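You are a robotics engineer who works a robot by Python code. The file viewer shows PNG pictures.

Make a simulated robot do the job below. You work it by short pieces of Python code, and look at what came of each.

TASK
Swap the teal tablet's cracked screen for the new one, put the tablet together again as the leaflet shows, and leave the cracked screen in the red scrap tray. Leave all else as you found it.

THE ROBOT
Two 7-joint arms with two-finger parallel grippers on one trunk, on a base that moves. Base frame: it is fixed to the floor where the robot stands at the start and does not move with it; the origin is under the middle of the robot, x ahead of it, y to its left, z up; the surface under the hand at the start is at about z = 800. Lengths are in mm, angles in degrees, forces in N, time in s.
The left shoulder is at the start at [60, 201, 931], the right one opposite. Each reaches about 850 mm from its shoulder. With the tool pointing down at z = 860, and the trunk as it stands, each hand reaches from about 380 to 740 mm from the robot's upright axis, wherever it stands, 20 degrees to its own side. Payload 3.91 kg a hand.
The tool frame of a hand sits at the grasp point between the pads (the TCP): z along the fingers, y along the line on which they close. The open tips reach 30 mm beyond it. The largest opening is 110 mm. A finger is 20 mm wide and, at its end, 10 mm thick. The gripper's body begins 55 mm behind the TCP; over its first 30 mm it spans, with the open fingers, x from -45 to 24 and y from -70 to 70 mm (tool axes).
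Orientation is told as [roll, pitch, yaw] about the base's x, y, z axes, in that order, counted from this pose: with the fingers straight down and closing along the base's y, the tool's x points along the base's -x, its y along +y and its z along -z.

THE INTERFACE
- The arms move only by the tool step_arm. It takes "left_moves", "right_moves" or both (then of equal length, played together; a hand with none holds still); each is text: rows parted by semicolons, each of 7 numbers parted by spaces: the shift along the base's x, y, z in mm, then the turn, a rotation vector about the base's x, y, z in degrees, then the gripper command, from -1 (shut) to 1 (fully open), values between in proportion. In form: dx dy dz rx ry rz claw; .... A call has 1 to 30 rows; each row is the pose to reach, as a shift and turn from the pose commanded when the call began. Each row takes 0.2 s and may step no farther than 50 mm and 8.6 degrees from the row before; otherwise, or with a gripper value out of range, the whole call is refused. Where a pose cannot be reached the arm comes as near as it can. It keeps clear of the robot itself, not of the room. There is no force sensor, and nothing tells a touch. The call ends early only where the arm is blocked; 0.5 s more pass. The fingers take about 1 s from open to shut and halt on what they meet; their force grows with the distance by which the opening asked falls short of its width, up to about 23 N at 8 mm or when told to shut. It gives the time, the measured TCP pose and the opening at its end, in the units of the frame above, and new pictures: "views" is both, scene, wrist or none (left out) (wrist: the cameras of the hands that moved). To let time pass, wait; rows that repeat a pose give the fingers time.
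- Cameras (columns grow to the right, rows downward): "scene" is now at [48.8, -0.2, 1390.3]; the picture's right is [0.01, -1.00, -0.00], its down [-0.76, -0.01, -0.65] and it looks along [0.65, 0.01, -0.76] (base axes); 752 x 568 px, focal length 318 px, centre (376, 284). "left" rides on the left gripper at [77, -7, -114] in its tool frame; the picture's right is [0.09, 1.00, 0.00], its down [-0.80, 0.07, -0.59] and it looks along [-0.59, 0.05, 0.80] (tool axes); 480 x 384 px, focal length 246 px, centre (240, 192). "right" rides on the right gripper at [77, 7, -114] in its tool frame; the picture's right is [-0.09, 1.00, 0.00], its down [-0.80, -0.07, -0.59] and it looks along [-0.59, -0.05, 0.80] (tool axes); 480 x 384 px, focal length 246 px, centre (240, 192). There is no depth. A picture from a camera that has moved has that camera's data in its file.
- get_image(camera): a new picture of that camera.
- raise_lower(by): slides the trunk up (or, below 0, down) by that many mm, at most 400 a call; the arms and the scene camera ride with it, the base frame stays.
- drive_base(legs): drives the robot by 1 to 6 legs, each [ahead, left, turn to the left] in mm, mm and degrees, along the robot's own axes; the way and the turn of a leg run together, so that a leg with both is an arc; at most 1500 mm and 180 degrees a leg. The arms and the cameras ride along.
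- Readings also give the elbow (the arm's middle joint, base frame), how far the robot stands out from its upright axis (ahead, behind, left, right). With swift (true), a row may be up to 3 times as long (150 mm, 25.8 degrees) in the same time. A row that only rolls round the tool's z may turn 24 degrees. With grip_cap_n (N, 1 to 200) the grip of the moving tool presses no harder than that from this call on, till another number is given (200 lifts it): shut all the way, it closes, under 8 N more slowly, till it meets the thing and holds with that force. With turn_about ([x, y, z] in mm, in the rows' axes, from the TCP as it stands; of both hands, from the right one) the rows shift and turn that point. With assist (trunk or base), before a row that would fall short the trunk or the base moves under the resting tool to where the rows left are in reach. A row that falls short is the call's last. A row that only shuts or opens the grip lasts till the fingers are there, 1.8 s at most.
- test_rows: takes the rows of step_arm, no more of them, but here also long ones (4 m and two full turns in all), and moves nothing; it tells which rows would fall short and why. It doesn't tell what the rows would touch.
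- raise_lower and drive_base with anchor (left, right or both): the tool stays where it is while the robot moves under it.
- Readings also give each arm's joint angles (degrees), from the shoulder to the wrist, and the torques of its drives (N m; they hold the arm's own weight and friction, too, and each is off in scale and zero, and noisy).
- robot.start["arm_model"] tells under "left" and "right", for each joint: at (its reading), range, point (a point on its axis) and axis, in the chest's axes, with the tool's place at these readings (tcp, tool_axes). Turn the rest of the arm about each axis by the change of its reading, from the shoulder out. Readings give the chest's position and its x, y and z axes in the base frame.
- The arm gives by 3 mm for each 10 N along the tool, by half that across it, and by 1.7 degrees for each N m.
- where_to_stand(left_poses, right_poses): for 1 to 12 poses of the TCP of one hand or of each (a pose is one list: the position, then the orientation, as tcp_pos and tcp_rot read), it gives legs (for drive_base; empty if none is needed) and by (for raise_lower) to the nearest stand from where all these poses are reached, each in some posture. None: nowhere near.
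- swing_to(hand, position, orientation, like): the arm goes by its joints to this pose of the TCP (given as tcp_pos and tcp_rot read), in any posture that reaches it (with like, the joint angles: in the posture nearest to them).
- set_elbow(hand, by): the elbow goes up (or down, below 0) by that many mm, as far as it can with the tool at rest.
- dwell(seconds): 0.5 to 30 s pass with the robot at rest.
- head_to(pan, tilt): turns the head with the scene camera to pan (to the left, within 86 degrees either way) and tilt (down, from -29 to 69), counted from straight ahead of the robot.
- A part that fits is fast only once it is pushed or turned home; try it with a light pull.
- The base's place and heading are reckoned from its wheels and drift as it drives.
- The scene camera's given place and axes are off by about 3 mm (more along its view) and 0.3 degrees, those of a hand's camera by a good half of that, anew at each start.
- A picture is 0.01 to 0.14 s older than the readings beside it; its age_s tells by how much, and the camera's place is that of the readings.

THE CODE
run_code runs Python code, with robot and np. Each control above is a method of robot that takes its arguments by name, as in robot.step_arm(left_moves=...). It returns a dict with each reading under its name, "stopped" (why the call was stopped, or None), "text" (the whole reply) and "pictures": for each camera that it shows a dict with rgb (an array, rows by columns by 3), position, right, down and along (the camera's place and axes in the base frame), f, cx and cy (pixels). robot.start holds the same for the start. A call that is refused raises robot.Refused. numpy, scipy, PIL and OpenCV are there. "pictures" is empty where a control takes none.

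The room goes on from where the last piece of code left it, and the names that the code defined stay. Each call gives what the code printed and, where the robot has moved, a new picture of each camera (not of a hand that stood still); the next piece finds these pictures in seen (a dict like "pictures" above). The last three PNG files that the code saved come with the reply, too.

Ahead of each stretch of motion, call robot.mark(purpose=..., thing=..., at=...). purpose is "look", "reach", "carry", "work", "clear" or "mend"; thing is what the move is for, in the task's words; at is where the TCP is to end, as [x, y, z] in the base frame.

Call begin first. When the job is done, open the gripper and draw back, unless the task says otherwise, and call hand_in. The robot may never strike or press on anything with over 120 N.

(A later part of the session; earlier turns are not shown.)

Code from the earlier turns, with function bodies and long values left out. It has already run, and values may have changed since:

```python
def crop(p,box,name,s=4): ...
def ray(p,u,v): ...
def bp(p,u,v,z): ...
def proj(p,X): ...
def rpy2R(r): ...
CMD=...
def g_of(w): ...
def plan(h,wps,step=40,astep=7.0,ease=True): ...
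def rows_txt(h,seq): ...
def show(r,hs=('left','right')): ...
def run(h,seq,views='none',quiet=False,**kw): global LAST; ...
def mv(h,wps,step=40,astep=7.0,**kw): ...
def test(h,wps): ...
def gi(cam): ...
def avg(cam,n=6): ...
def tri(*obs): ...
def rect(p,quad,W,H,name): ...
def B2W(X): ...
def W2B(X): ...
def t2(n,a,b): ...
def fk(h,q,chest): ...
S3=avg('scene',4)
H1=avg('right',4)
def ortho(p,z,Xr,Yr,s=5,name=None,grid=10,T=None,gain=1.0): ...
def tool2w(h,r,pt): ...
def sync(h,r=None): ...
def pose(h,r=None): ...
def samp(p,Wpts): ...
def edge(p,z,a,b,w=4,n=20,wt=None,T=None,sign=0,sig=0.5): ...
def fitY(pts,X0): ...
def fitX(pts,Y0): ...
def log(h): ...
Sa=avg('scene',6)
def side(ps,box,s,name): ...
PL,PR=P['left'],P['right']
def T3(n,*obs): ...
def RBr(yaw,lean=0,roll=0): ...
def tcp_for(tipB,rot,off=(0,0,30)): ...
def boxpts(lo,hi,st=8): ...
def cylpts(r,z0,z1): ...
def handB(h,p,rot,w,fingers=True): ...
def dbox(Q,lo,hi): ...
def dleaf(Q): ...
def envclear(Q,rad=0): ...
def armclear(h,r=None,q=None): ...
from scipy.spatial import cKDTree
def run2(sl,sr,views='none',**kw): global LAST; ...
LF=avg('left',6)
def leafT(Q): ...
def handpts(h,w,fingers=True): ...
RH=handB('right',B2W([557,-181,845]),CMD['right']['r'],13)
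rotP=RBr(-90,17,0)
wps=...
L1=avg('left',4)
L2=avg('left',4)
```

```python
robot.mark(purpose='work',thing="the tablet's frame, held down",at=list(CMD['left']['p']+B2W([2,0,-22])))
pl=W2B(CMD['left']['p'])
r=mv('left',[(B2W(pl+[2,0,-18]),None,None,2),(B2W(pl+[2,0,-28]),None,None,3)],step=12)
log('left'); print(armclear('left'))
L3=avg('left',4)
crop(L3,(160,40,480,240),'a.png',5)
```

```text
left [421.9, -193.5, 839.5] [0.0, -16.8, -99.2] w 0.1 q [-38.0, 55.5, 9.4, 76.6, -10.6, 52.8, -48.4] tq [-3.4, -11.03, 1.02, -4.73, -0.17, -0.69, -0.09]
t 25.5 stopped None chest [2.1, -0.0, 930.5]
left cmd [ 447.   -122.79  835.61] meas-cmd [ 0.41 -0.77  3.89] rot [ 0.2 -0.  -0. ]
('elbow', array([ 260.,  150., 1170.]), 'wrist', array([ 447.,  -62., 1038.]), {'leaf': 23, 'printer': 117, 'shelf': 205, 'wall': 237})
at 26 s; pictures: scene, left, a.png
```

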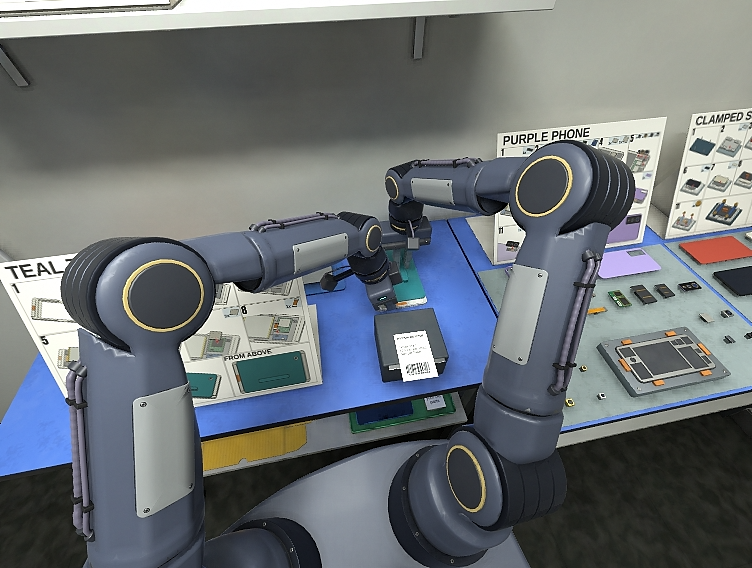

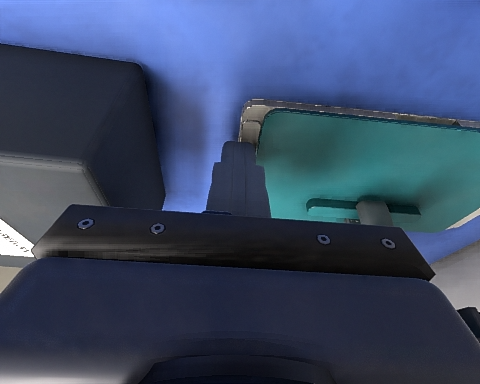

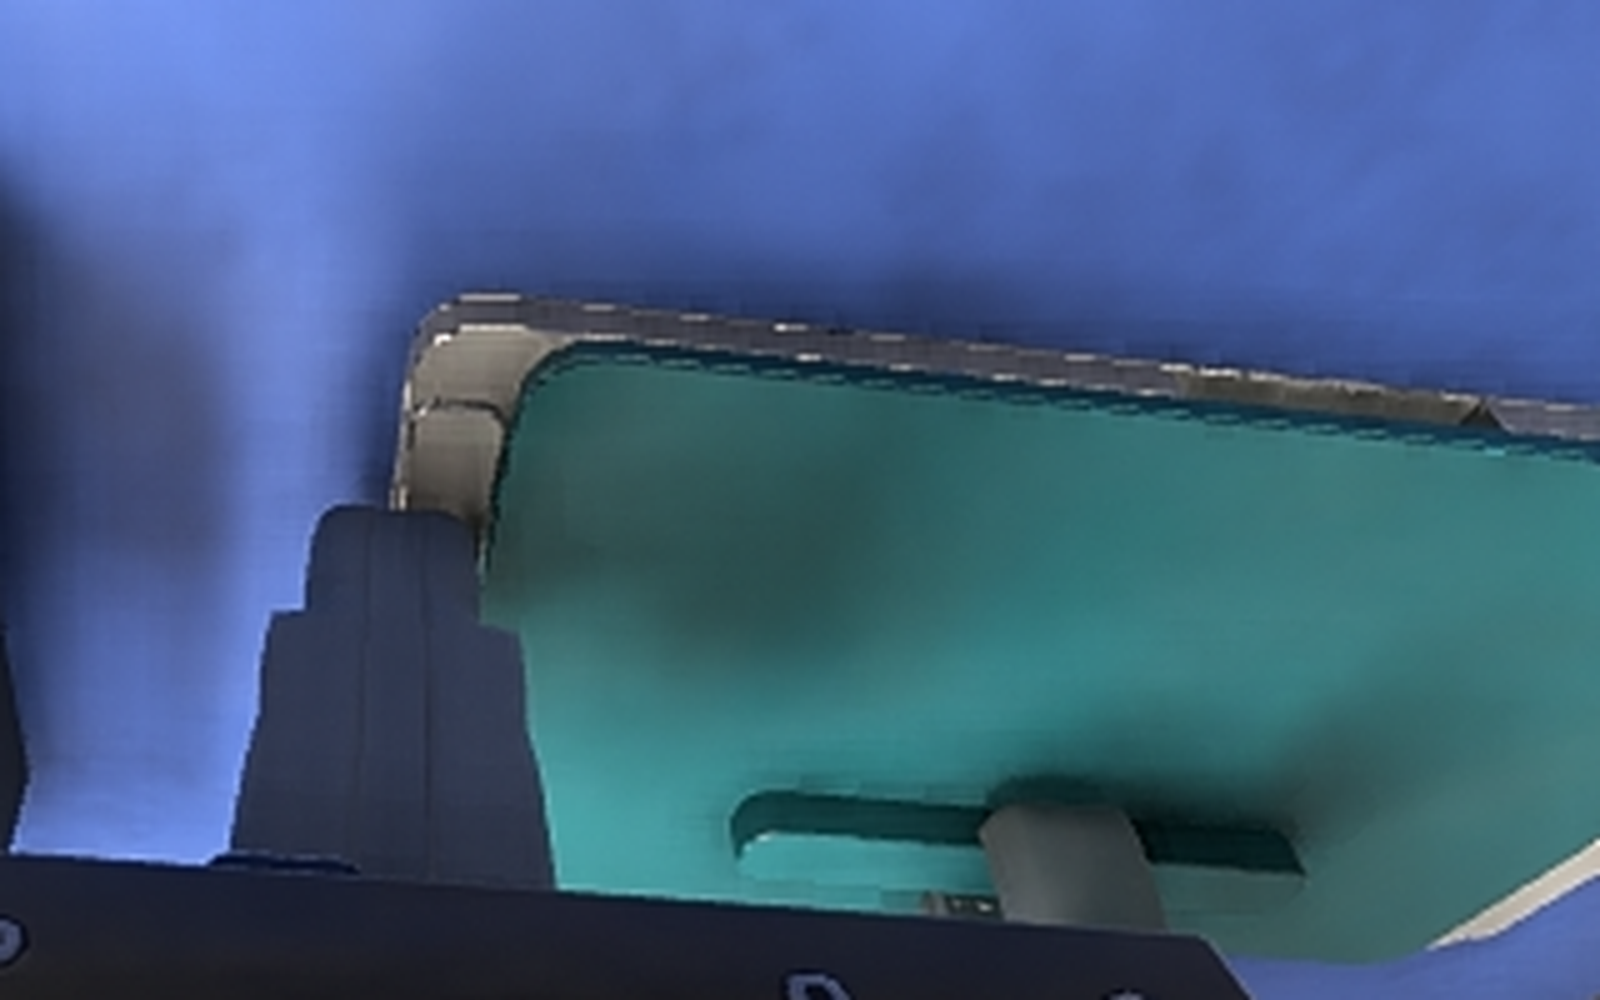

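```python
robot.mark(purpose='work',thing="the tablet's back cover, pulled off",at=list(CMD['right']['p']+[0,0,8]))
pl=W2B(CMD['left']['p']); pr=W2B(CMD['right']['p'])
r=run2(plan('left',[(B2W(pl+[0,0,-4]),None,None,2)]),plan('right',[(None,None,None,1),(B2W(pr+[0,0,8]),None,None,5)]))
log('left');log('right')
L4=avg('left',4)
crop(L4,(160,40,480,240),'a.png',5)
```

```text
left [421.6, -193.6, 839.3] [0.4, -17.1, -99.1] w 0.1 q [-38.0, 55.3, 9.4, 77.0, -10.7, 52.2, -48.2] tq [-3.12, -7.29, 0.17, -1.5, -0.24, -0.18, -0.01]
right [521.0, -268.5, 852.7] [0.1, -0.4, -9.4] w 13.2 q [7.0, 32.5, 7.0, 84.9, -26.6, 64.3, 20.2] tq [-5.87, -15.58, 3.74, -7.0, 0.17, 0.04, 0.02]
t 27.0 stopped None chest [1.9, -0.0, 930.3]
left cmd [ 447.   -122.79  831.61] meas-cmd [ 0.13 -0.91  7.69] rot [-0.1  -0.38  0.22]
right cmd [ 557.8 -180.5  854.7] meas-cmd [-0.57 -1.25 -2.  ] rot [ 0.1 -0.4  0.4]
at 27 s; pictures: scene, right, a.png
```

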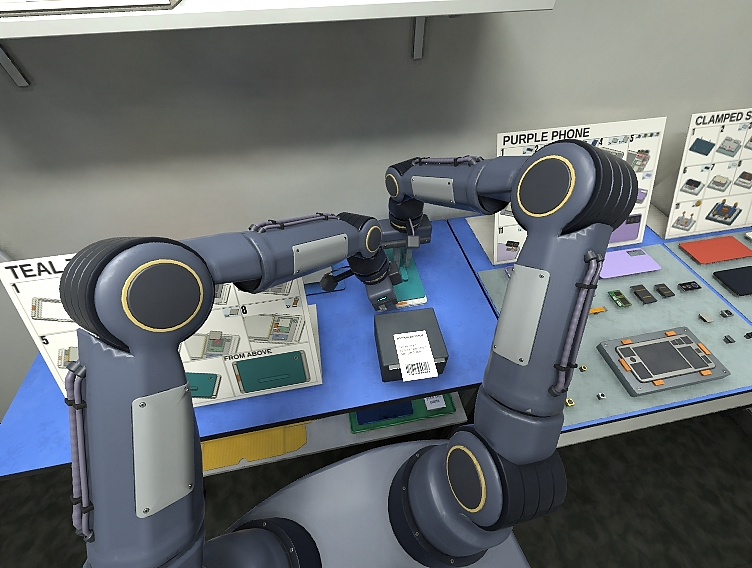

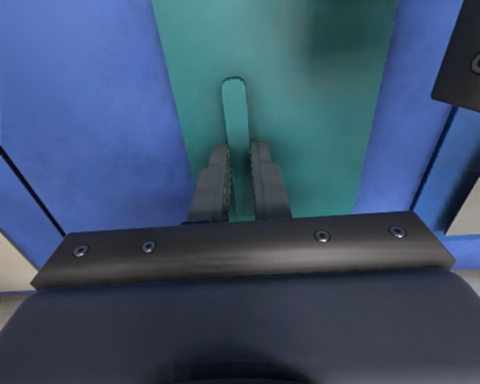

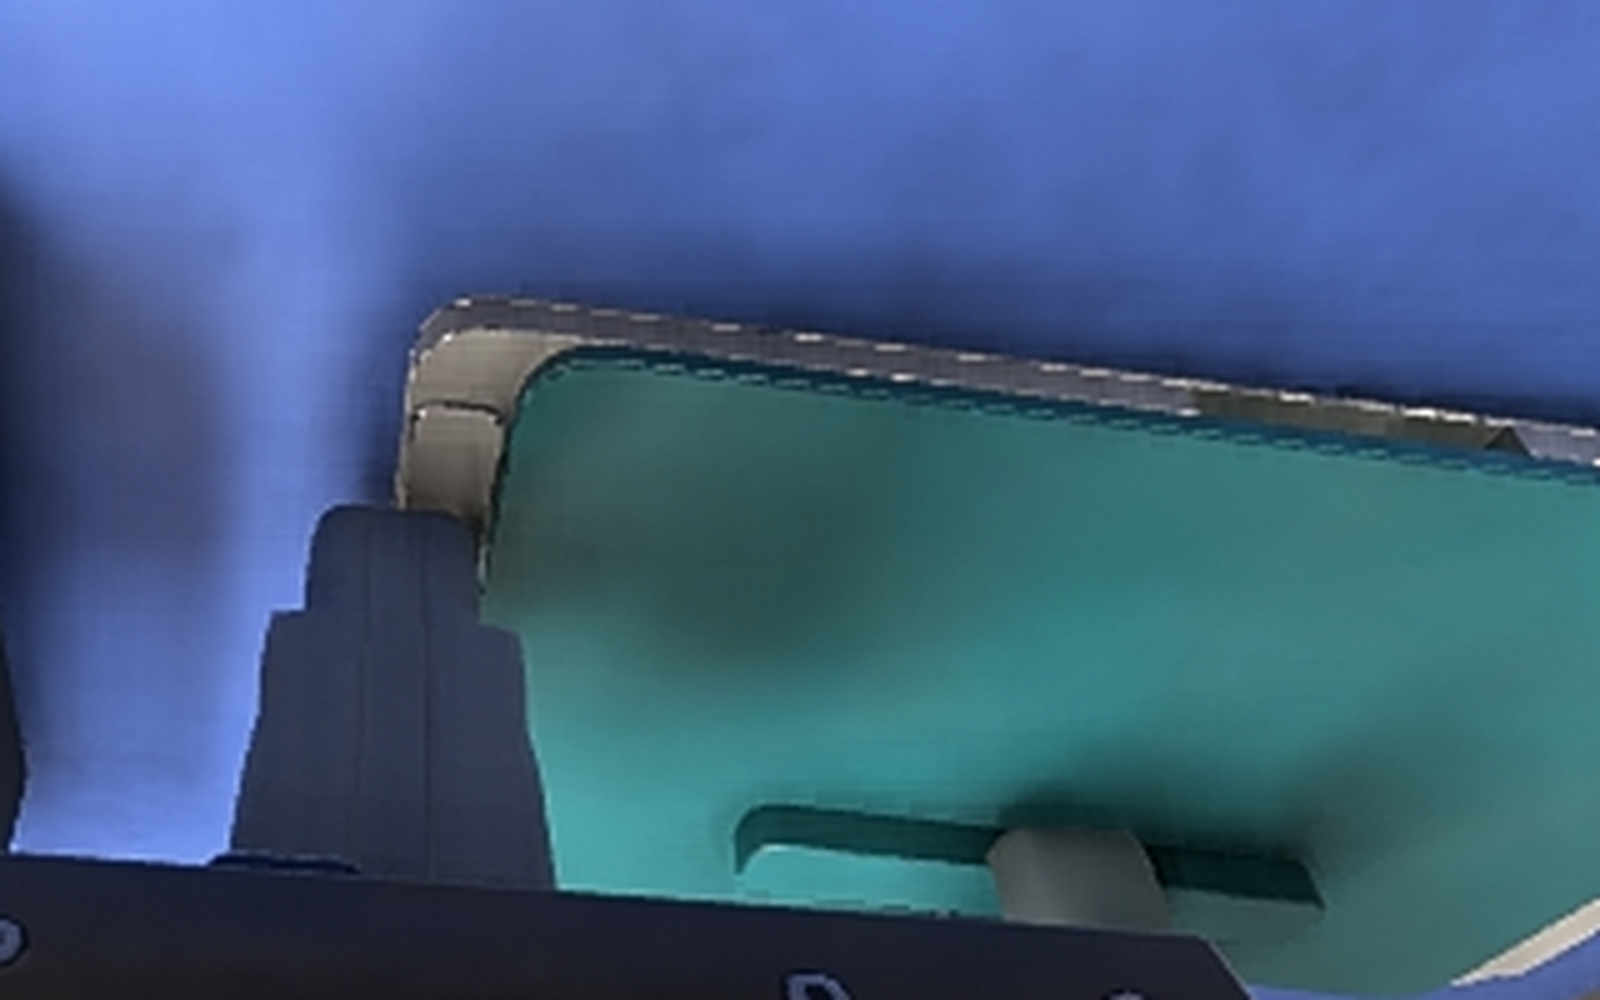

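```python
pl=W2B(CMD['left']['p']); pr=W2B(CMD['right']['p'])
r=run2(plan('left',[(B2W(pl+[1.5,0,-8]),None,None,3)]),plan('right',[(None,None,None,2),(B2W(pr+[2,0,4]),None,None,2)]))
log('left');log('right')
L5=avg('left',4)
crop(L5,(160,40,480,240),'a.png',5)
```

```text
left [422.6, -194.2, 840.6] [0.5, -17.3, -99.0] w 0.1 q [-37.8, 55.7, 9.5, 76.5, -10.6, 52.2, -48.4] tq [-0.29, -0.67, -2.35, 1.87, -0.98, -0.25, -0.09]
right [521.5, -268.6, 855.6] [0.2, -0.3, -9.2] w 13.2 q [6.9, 32.7, 7.1, 84.0, -26.4, 65.2, 19.7] tq [-5.71, -16.15, 3.46, -7.59, 0.06, -0.46, 0.16]
t 28.4 stopped None chest [0.9, -0.1, 931.2]
left cmd [ 448.5  -122.79  823.61] meas-cmd [-0.29 -1.34 16.99] rot [-0.3  -0.48  0.35]
right cmd [ 559.8 -180.5  858.7] meas-cmd [-2.06 -1.27 -3.1 ] rot [ 0.2 -0.3  0.6]
at 28 s; pictures: scene, right, a.png
```

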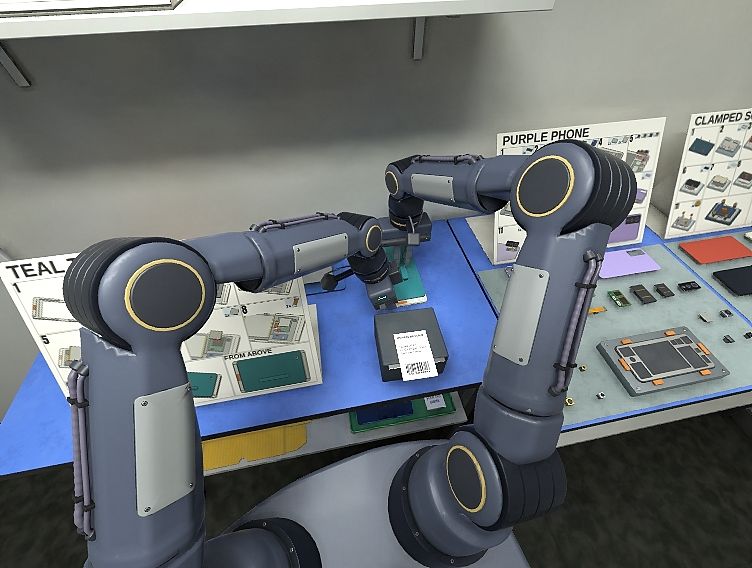

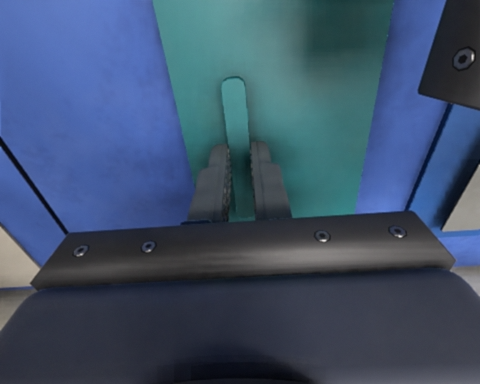

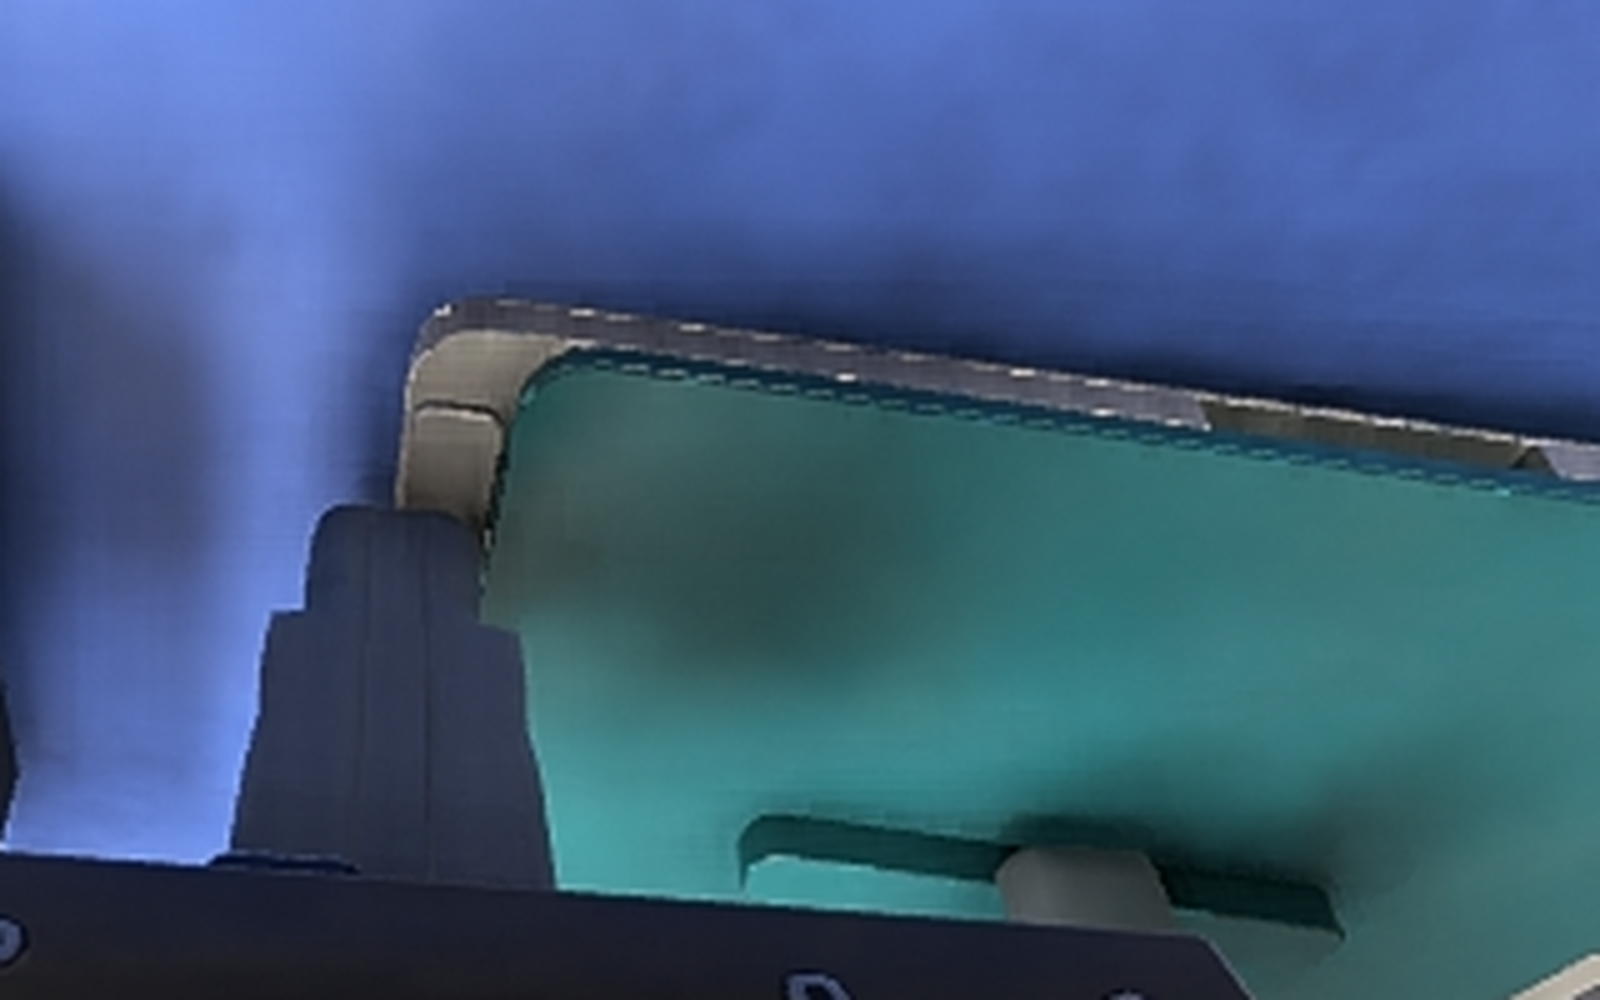

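```python
def bpY(p,u,v,Y):
    o,d=ray(p,u,v); o=W2B(o); d=W2B(d); return o+d*(Y-o[1])/d[1]
def bpX(p,u,v,X):
    o,d=ray(p,u,v); o=W2B(o); d=W2B(d); return o+d*(X-o[0])/d[0]
f=lambda u,v:(160+u/5,40+v/5)
print('rib foot',bpY(L3,*f(850,795),-174),'rib top',bpY(L3,*f(850,838),-174),'finger',bpY(L3,*f(1050,806),-165))
print('cover edge top',bpY(L3,*f(1000,397),-97.5),'frame top',bpY(L3,*f(1000,378),-97.5),'frame bottom',bpY(L3,*f(1000,343),-97.5))
print('notch',bpY(L3,*f(1185,385),-97.5),bpY(L3,*f(1500,420),-97.5))
LHp=handB('left',B2W([448.5,-124,840]),rotP,0); tl=cKDTree(LHp)
for lean in (-15,-20,-25,-30):
  for Xc in (524,528):
    rot=RBr(-0.6,lean); p=tcp_for([Xc,-180.5,812],rot,(-10,0,30)); Q=handB('right',p,rot,26)
    print(lean,Xc,envclear(Q),round(tl.query(Q)[0].min()),W2B(p), test('right',[(p,rot,None)]))
```

```text
rib foot [ 524.88 -174.    810.28] rib top [ 523.18 -174.    818.79] finger [ 552.08 -165.    816.36]
cover edge top [512.81 -97.5  809.62] frame top [513.82 -97.5  805.97] frame bottom [515.76 -97.5  798.94]
notch [536.7  -97.5  804.05] [574.93 -97.5  805.34]
-15 524 {'leaf': 175, 'printer': 105, 'shelf': 187, 'wall': 100} 2 [ 522.11 -180.48  843.57] every row is in reach
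-15 528 {'leaf': 176, 'printer': 108, 'shelf': 187, 'wall': 96} 1 [ 526.11 -180.48  843.57] every row is in reach
-20 524 {'leaf': 181, 'printer': 112, 'shelf': 190, 'wall': 77} 3 [ 524.86 -180.51  843.61] every row is in reach
-20 528 {'leaf': 183, 'printer': 116, 'shelf': 190, 'wall': 73} 7 [ 528.86 -180.51  843.61] every row is in reach
-25 524 {'leaf': 189, 'printer': 113, 'shelf': 194, 'wall': 55} 11 [ 527.62 -180.54  843.42] every row is in reach
-25 528 {'leaf': 191, 'printer': 117, 'shelf': 194, 'wall': 51} 15 [ 531.62 -180.54  843.42] every row is in reach
-30 524 {'leaf': 198, 'printer': 113, 'shelf': 201, 'wall': 35} 19 [ 530.34 -180.57  842.98] every row is in reach
-30 528 {'leaf': 200, 'printer': 117, 'shelf': 201, 'wall': 31} 23 [ 534.34 -180.57  842.98] every row is in reach
at 28 s; pictures: scene
```

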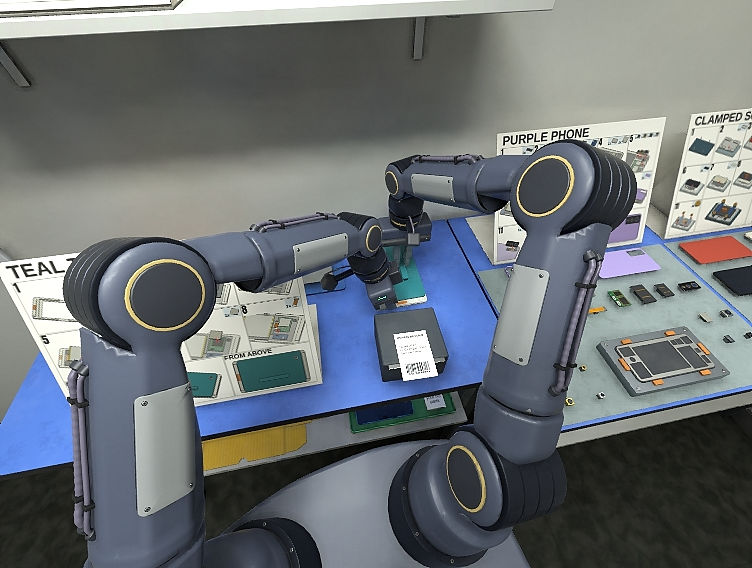

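```python
rotR=RBr(-0.6,-25); pR=tcp_for([527,-180.5,810.7],rotR,(-10,0,30))
robot.mark(purpose='mend',thing="the rib of the back cover, gripped nearer the held end",at=list(pR))
r=run2(plan('left',[(B2W([448.3,-122.8,835]),None,None,3)]),plan('right',[(B2W([557.8,-180.5,846.3]),None,None,3)]))
r=mv('right',[(None,None,g_of(26))],quiet=True)
mid=tcp_for([545,-180.5,815],RBr(-0.6,-16),(-10,0,30))
r=run2(plan('left',[(B2W([448.3,-122.8,841]),None,None,2),(B2W([448.3,-122.8,834]),None,None,3)]),plan('right',[(mid,RBr(-0.6,-16),None,3),(pR+[0,0,2],rotR,None,2),(pR,rotR,None,1)]))
log('left');log('right'); print(armclear('right'))
L6=avg('left',4); H6=avg('right',4)
crop(L6,(160,40,480,240),'a.png',5); crop(H6,(100,0,480,240),'b.png',4)
```

```text
left [425.0, -194.6, 839.8] [0.0, -17.3, -99.2] w 0.1 q [-37.6, 55.6, 9.7, 76.4, -10.5, 52.7, -48.6] tq [-3.09, -10.58, 0.32, -2.74, -0.32, -0.05, 0.05]
right [522.6, -269.7, 848.7] [0.0, -0.1, -9.6] w 13.2 q [7.0, 33.3, 6.7, 84.4, -26.6, 64.3, 20.2] tq [-5.24, -13.54, 2.96, -3.64, 0.51, 0.35, 0.05]
t 29.3 stopped None chest [1.8, -0.5, 930.5]
left [423.2, -194.8, 839.6] [0.1, -17.3, -99.2] w 0.1 q [-37.6, 55.7, 9.8, 76.4, -10.5, 52.5, -48.5] tq [-2.63, -10.0, -0.07, -2.87, -0.41, -0.05, -0.01]
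right [496.2, -262.6, 843.0] [0.3, 25.1, -9.5] w 25.8 q [7.7, 44.1, 6.5, 69.6, -19.4, 91.5, 15.7] tq [-4.26, -12.44, 2.0, -2.95, 0.23, 0.38, -0.1]
t 32.6 stopped None chest [0.6, -1.2, 930.6]
left cmd [ 448.3 -122.8  834. ] meas-cmd [ 0.6  -1.83  5.6 ] rot [-0.3  -0.1   0.03]
right cmd [ 530.62 -180.54  842.12] meas-cmd [1.19 0.65 0.88] rot [0.27 0.1  0.17]
('elbow', array([ 339., -264., 1149.]), 'wrist', array([ 616., -181., 1030.]), {'leaf': 195, 'printer': 102, 'shelf': 155, 'wall': 68})
at 33 s; pictures: scene, right, a.png, b.png
```

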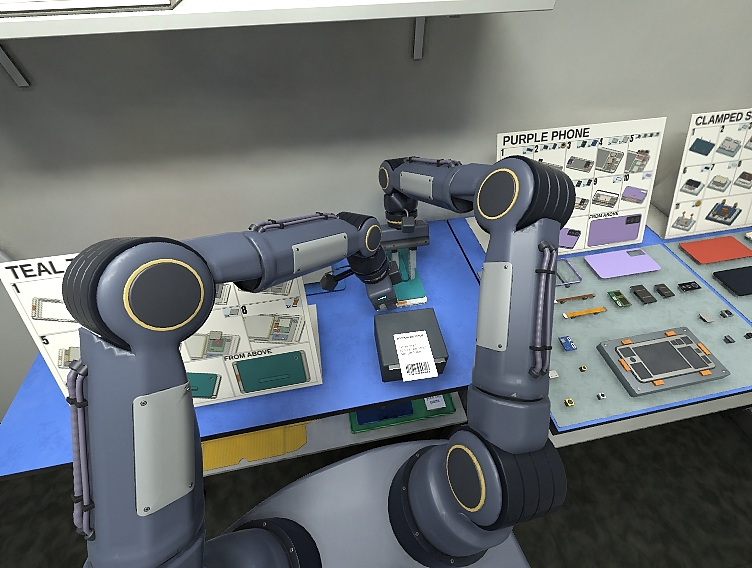

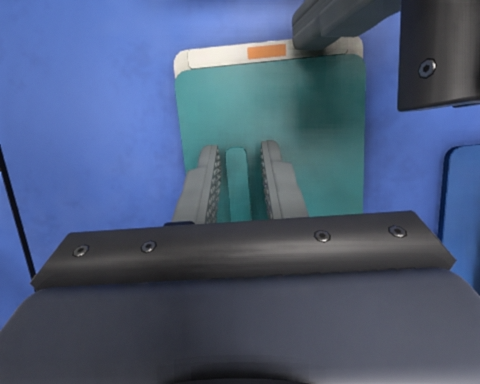

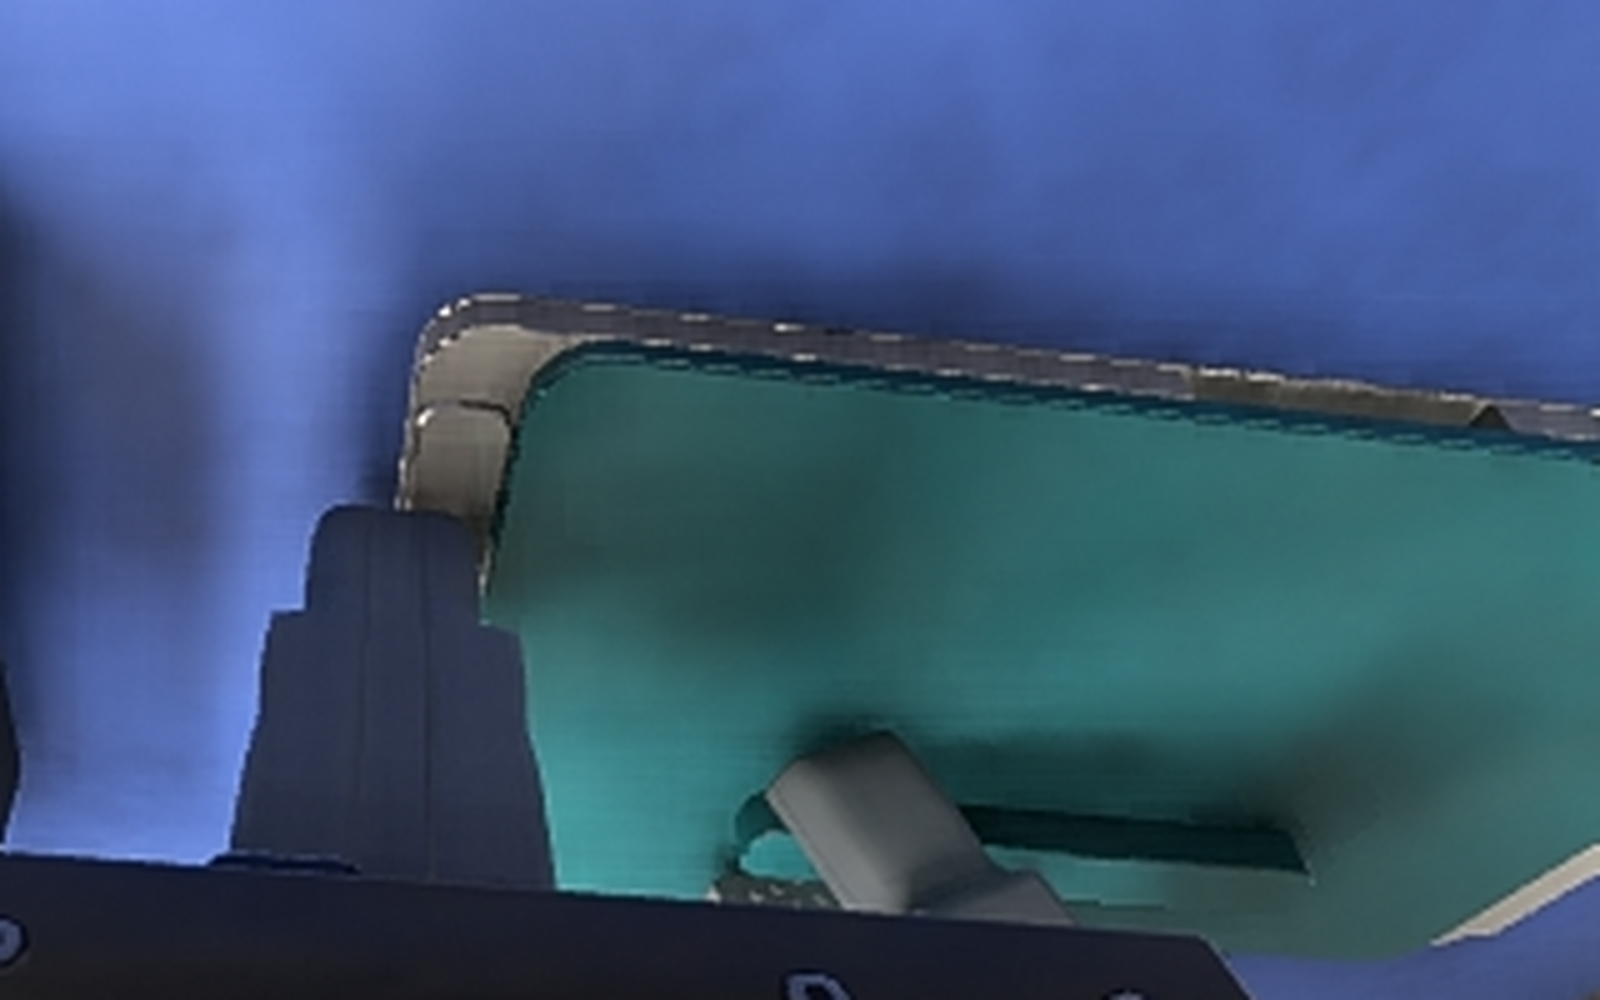

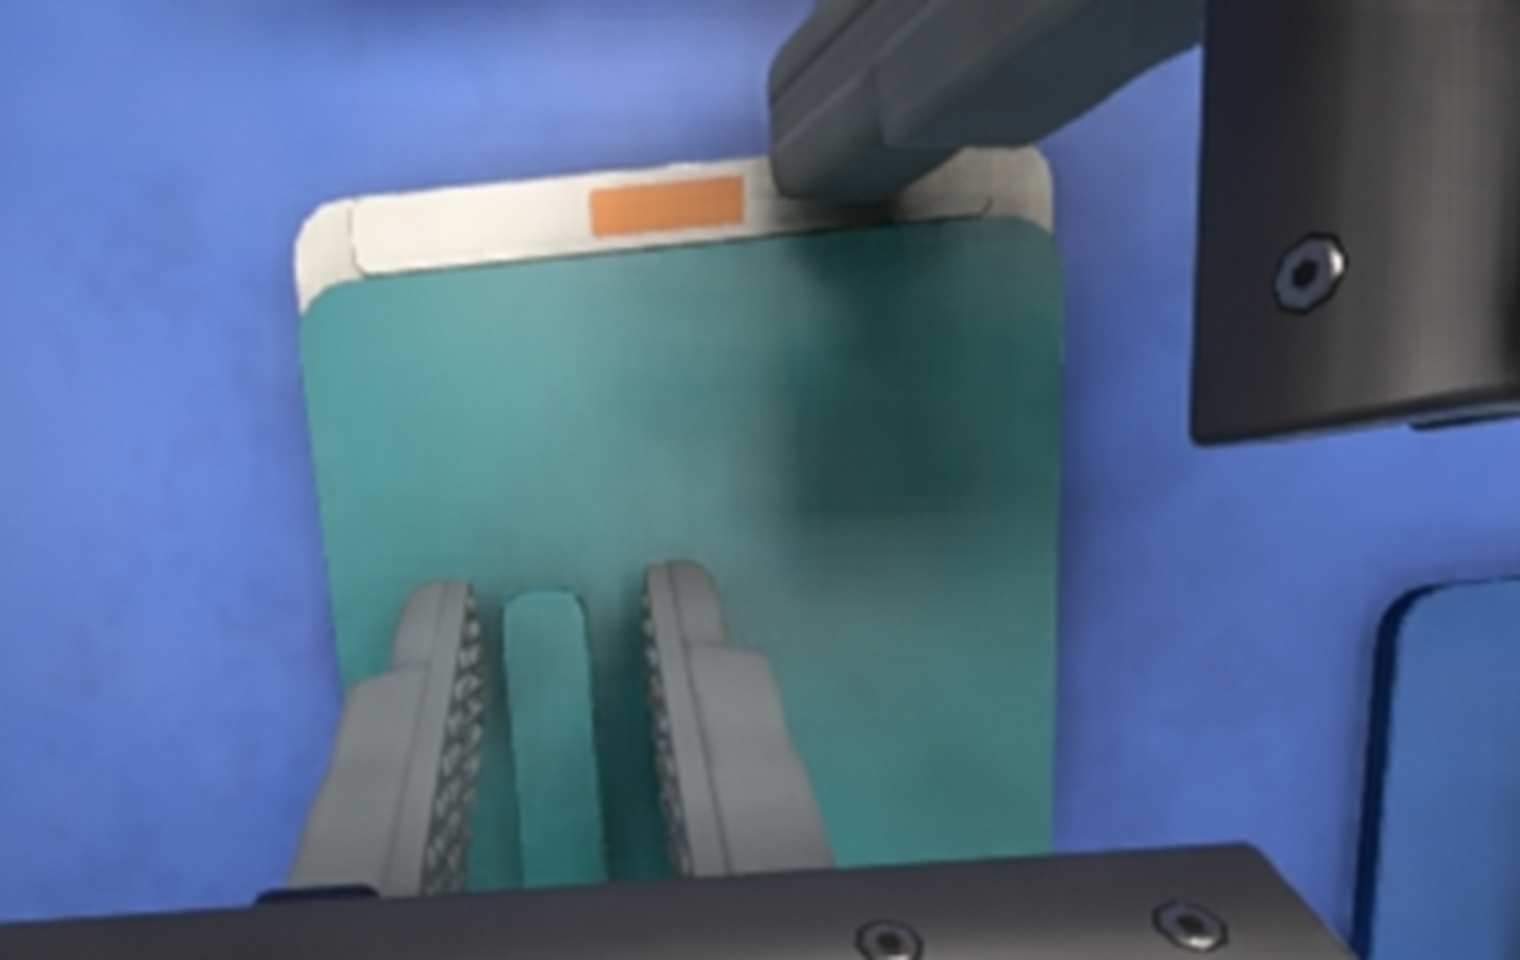

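```python
robot.mark(purpose='work',thing="the tablet's back cover, pulled off",at=list(pR+[0,0,10]))
pR=pR+B2W([-0.5,-2,-1])
r=run2(plan('left',[(B2W([449,-122.8,841]),None,None,1),(B2W([450.3,-122.8,841]),None,None,1),(B2W([450.3,-122.8,822]),None,None,4)]),plan('right',[(pR,None,None,2)]))
r=mv('right',[(None,None,-1)])
log('left');log('right')
H7=avg('right',4); L7=avg('left',4)
r=mv('right',[(pR+B2W([1,0,9]),None,None,4)])
log('left');log('right'); show(r)
L8=avg('left',4); H8=avg('right',4)
crop(L8,(160,40,480,240),'a.png',5); side([H7,H8],(150,0,400,240),3.3,'b.png')
```

```text
left [425.8, -194.6, 840.5] [0.6, -17.7, -99.2] w 0.1 q [-37.2, 55.9, 9.9, 76.3, -10.7, 52.0, -48.8] tq [-0.03, 1.02, -2.51, 2.8, -1.0, 0.13, -0.07]
right [493.0, -263.4, 843.0] [0.3, 24.9, -9.5] w 25.8 q [7.9, 43.9, 6.4, 70.0, -19.4, 91.2, 15.5] tq [-4.11, -12.08, 1.56, -2.94, 0.09, 0.63, -0.08]
t 33.9 stopped None chest [0.2, 0.0, 931.1]
right [493.7, -265.5, 842.7] [0.0, 24.9, -9.6] w 13.0 q [7.9, 44.0, 6.3, 69.8, -19.6, 91.5, 15.5] tq [-5.34, -11.04, 2.37, -2.5, 0.68, -0.28, -0.07]
t 34.8 stopped None chest [-0.2, -0.3, 930.7]
left cmd [ 450.3 -122.8  822. ] meas-cmd [ 1.23 -1.2  18.5 ] rot [-0.7  -0.57  0.18]
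right cmd [ 530.12 -182.54  841.12] meas-cmd [-0.32 -0.61  1.58] rot [-0.  -0.1  0.2]
right [493.9, -264.7, 847.6] [0.3, 25.0, -9.6] w 13.0 q [8.8, 43.6, 8.2, 69.3, -20.3, 92.7, 16.0] tq [-5.41, -15.83, 2.67, -4.73, 0.09, 0.44, -0.05]
t 36.2 stopped None chest [0.5, -0.1, 930.9]
left cmd [ 450.3 -122.8  822. ] meas-cmd [ 1.66 -1.34 18.6 ] rot [-0.8  -0.38  0.22]
right cmd [ 531.12 -182.54  850.12] meas-cmd [-1.25  0.21 -2.52] rot [ 0.27 -0.    0.07]
left [426.3, -194.8, 840.6] [0.4, -17.8, -99.1] w 0.1 q [-37.2, 55.9, 9.9, 76.1, -10.6, 52.3, -48.8] tq [-0.11, 0.46, -3.03, 2.58, -1.15, 0.25, -0.08]
right [493.9, -264.7, 847.6] [0.3, 25.0, -9.6] w 13.0 q [8.8, 43.6, 8.2, 69.3, -20.3, 92.7, 16.0] tq [-5.41, -15.83, 2.67, -4.73, 0.09, 0.44, -0.05]
t 36.2 stopped None chest [0.5, -0.1, 930.9]
at 36 s; pictures: scene, right, a.png, b.png
```

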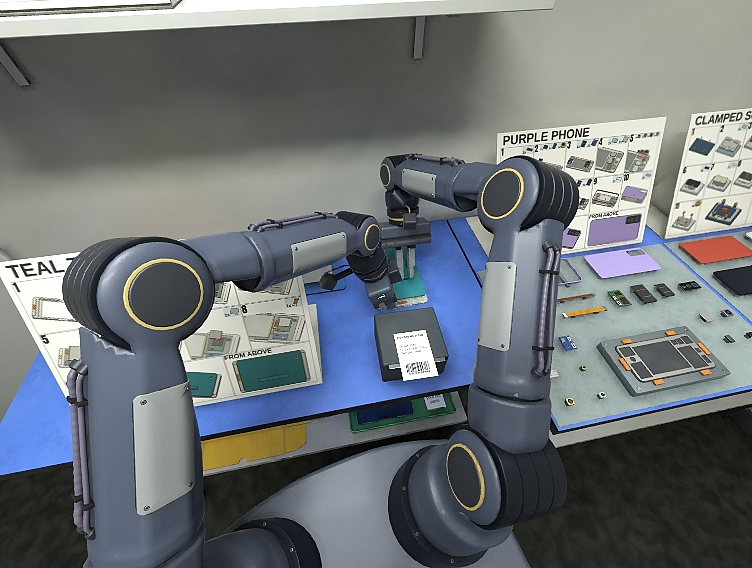

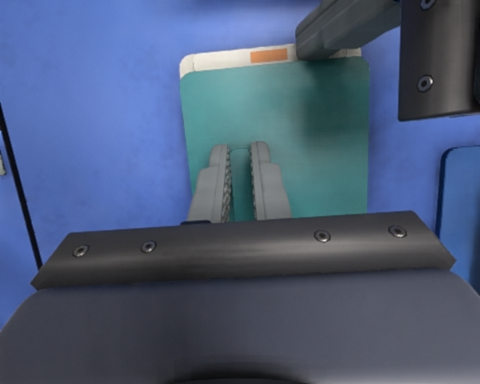

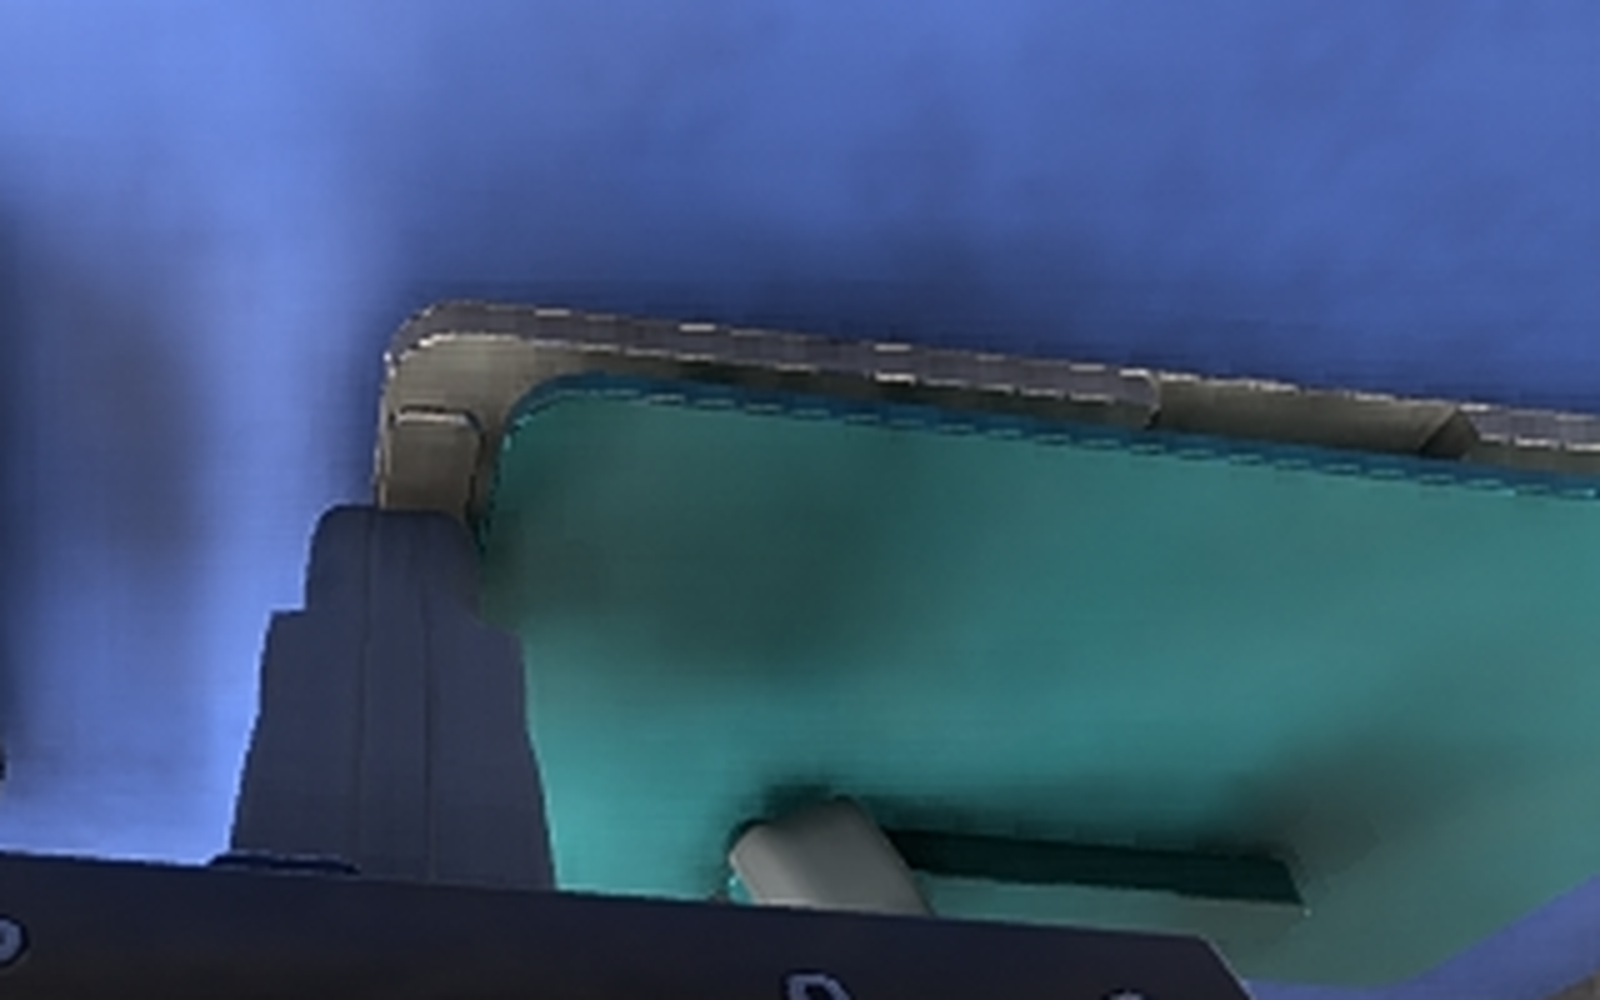

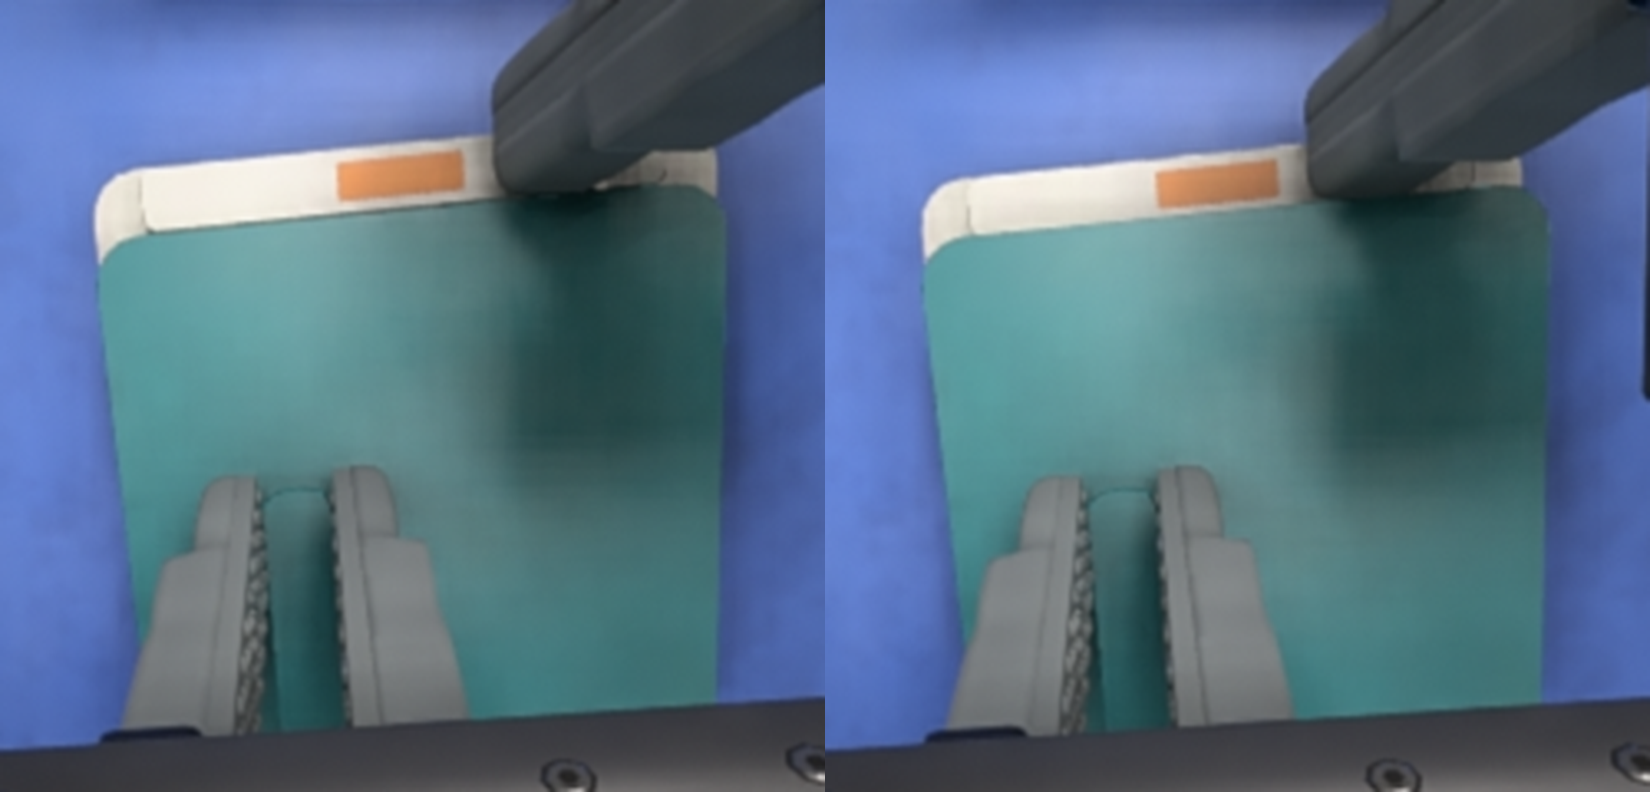

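```python
print(W2B(bp(Sa,487,385,799)),W2B(bp(Sa,440,392,799)),W2B(bp(Sa,449,220,799)),W2B(bp(Sa,490,293,799)))
pr=W2B(CMD['right']['p']); COVER_PICK=W2B(pR)
tgt=np.array([346,-306,848.])
robot.mark(purpose='carry',thing="the tablet's back cover, laid aside on the bench",at=list(B2W([346,-306,835])))
wr=[(B2W(pr+[4,0,8]),None,None,2),(B2W(pr+[9,-8,20]),None,None,1),(B2W([535,-270,872]),None,None),(B2W([490,-306,870]),None,None),(B2W([365,-306,860]),None,None),(B2W(tgt),None,None,2)]
print(test('right',wr))
r=run2(plan('left',[(None,None,None,2),(B2W([450.3,-122.8,833]),None,None,3)]),plan('right',wr,step=35))
log('right')
L9=avg('left',4); H9=avg('right',4); S9=avg('scene',4)
crop(L9,(160,40,480,240),'a.png',5)
```

```text
[ 245.81 -272.84  799.  ] [ 249.7 -180.4  799. ] [ 731.2 -366.2  799. ] [ 454.95 -371.24  799.  ]
every row is in reach
left [426.3, -194.9, 841.0] [0.3, -17.6, -99.1] w 0.1 q [-37.3, 55.7, 9.9, 76.1, -10.7, 52.6, -48.7] tq [-3.4, -10.03, 0.6, -1.88, -0.15, 0.61, 0.0]
right [292.7, -354.3, 846.2] [0.3, 25.0, -9.6] w 13.0 q [23.5, 13.8, 2.6, 110.2, -23.2, 76.2, 2.8] tq [-3.13, -9.95, 2.12, -3.76, 0.11, 0.62, -0.05]
t 39.9 stopped None chest [1.6, -0.5, 930.1]
right cmd [ 346. -306.  848.] meas-cmd [-0.42  3.05 -1.8 ] rot [ 0.27 -0.    0.07]
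at 40 s; pictures: scene, right, a.png
```

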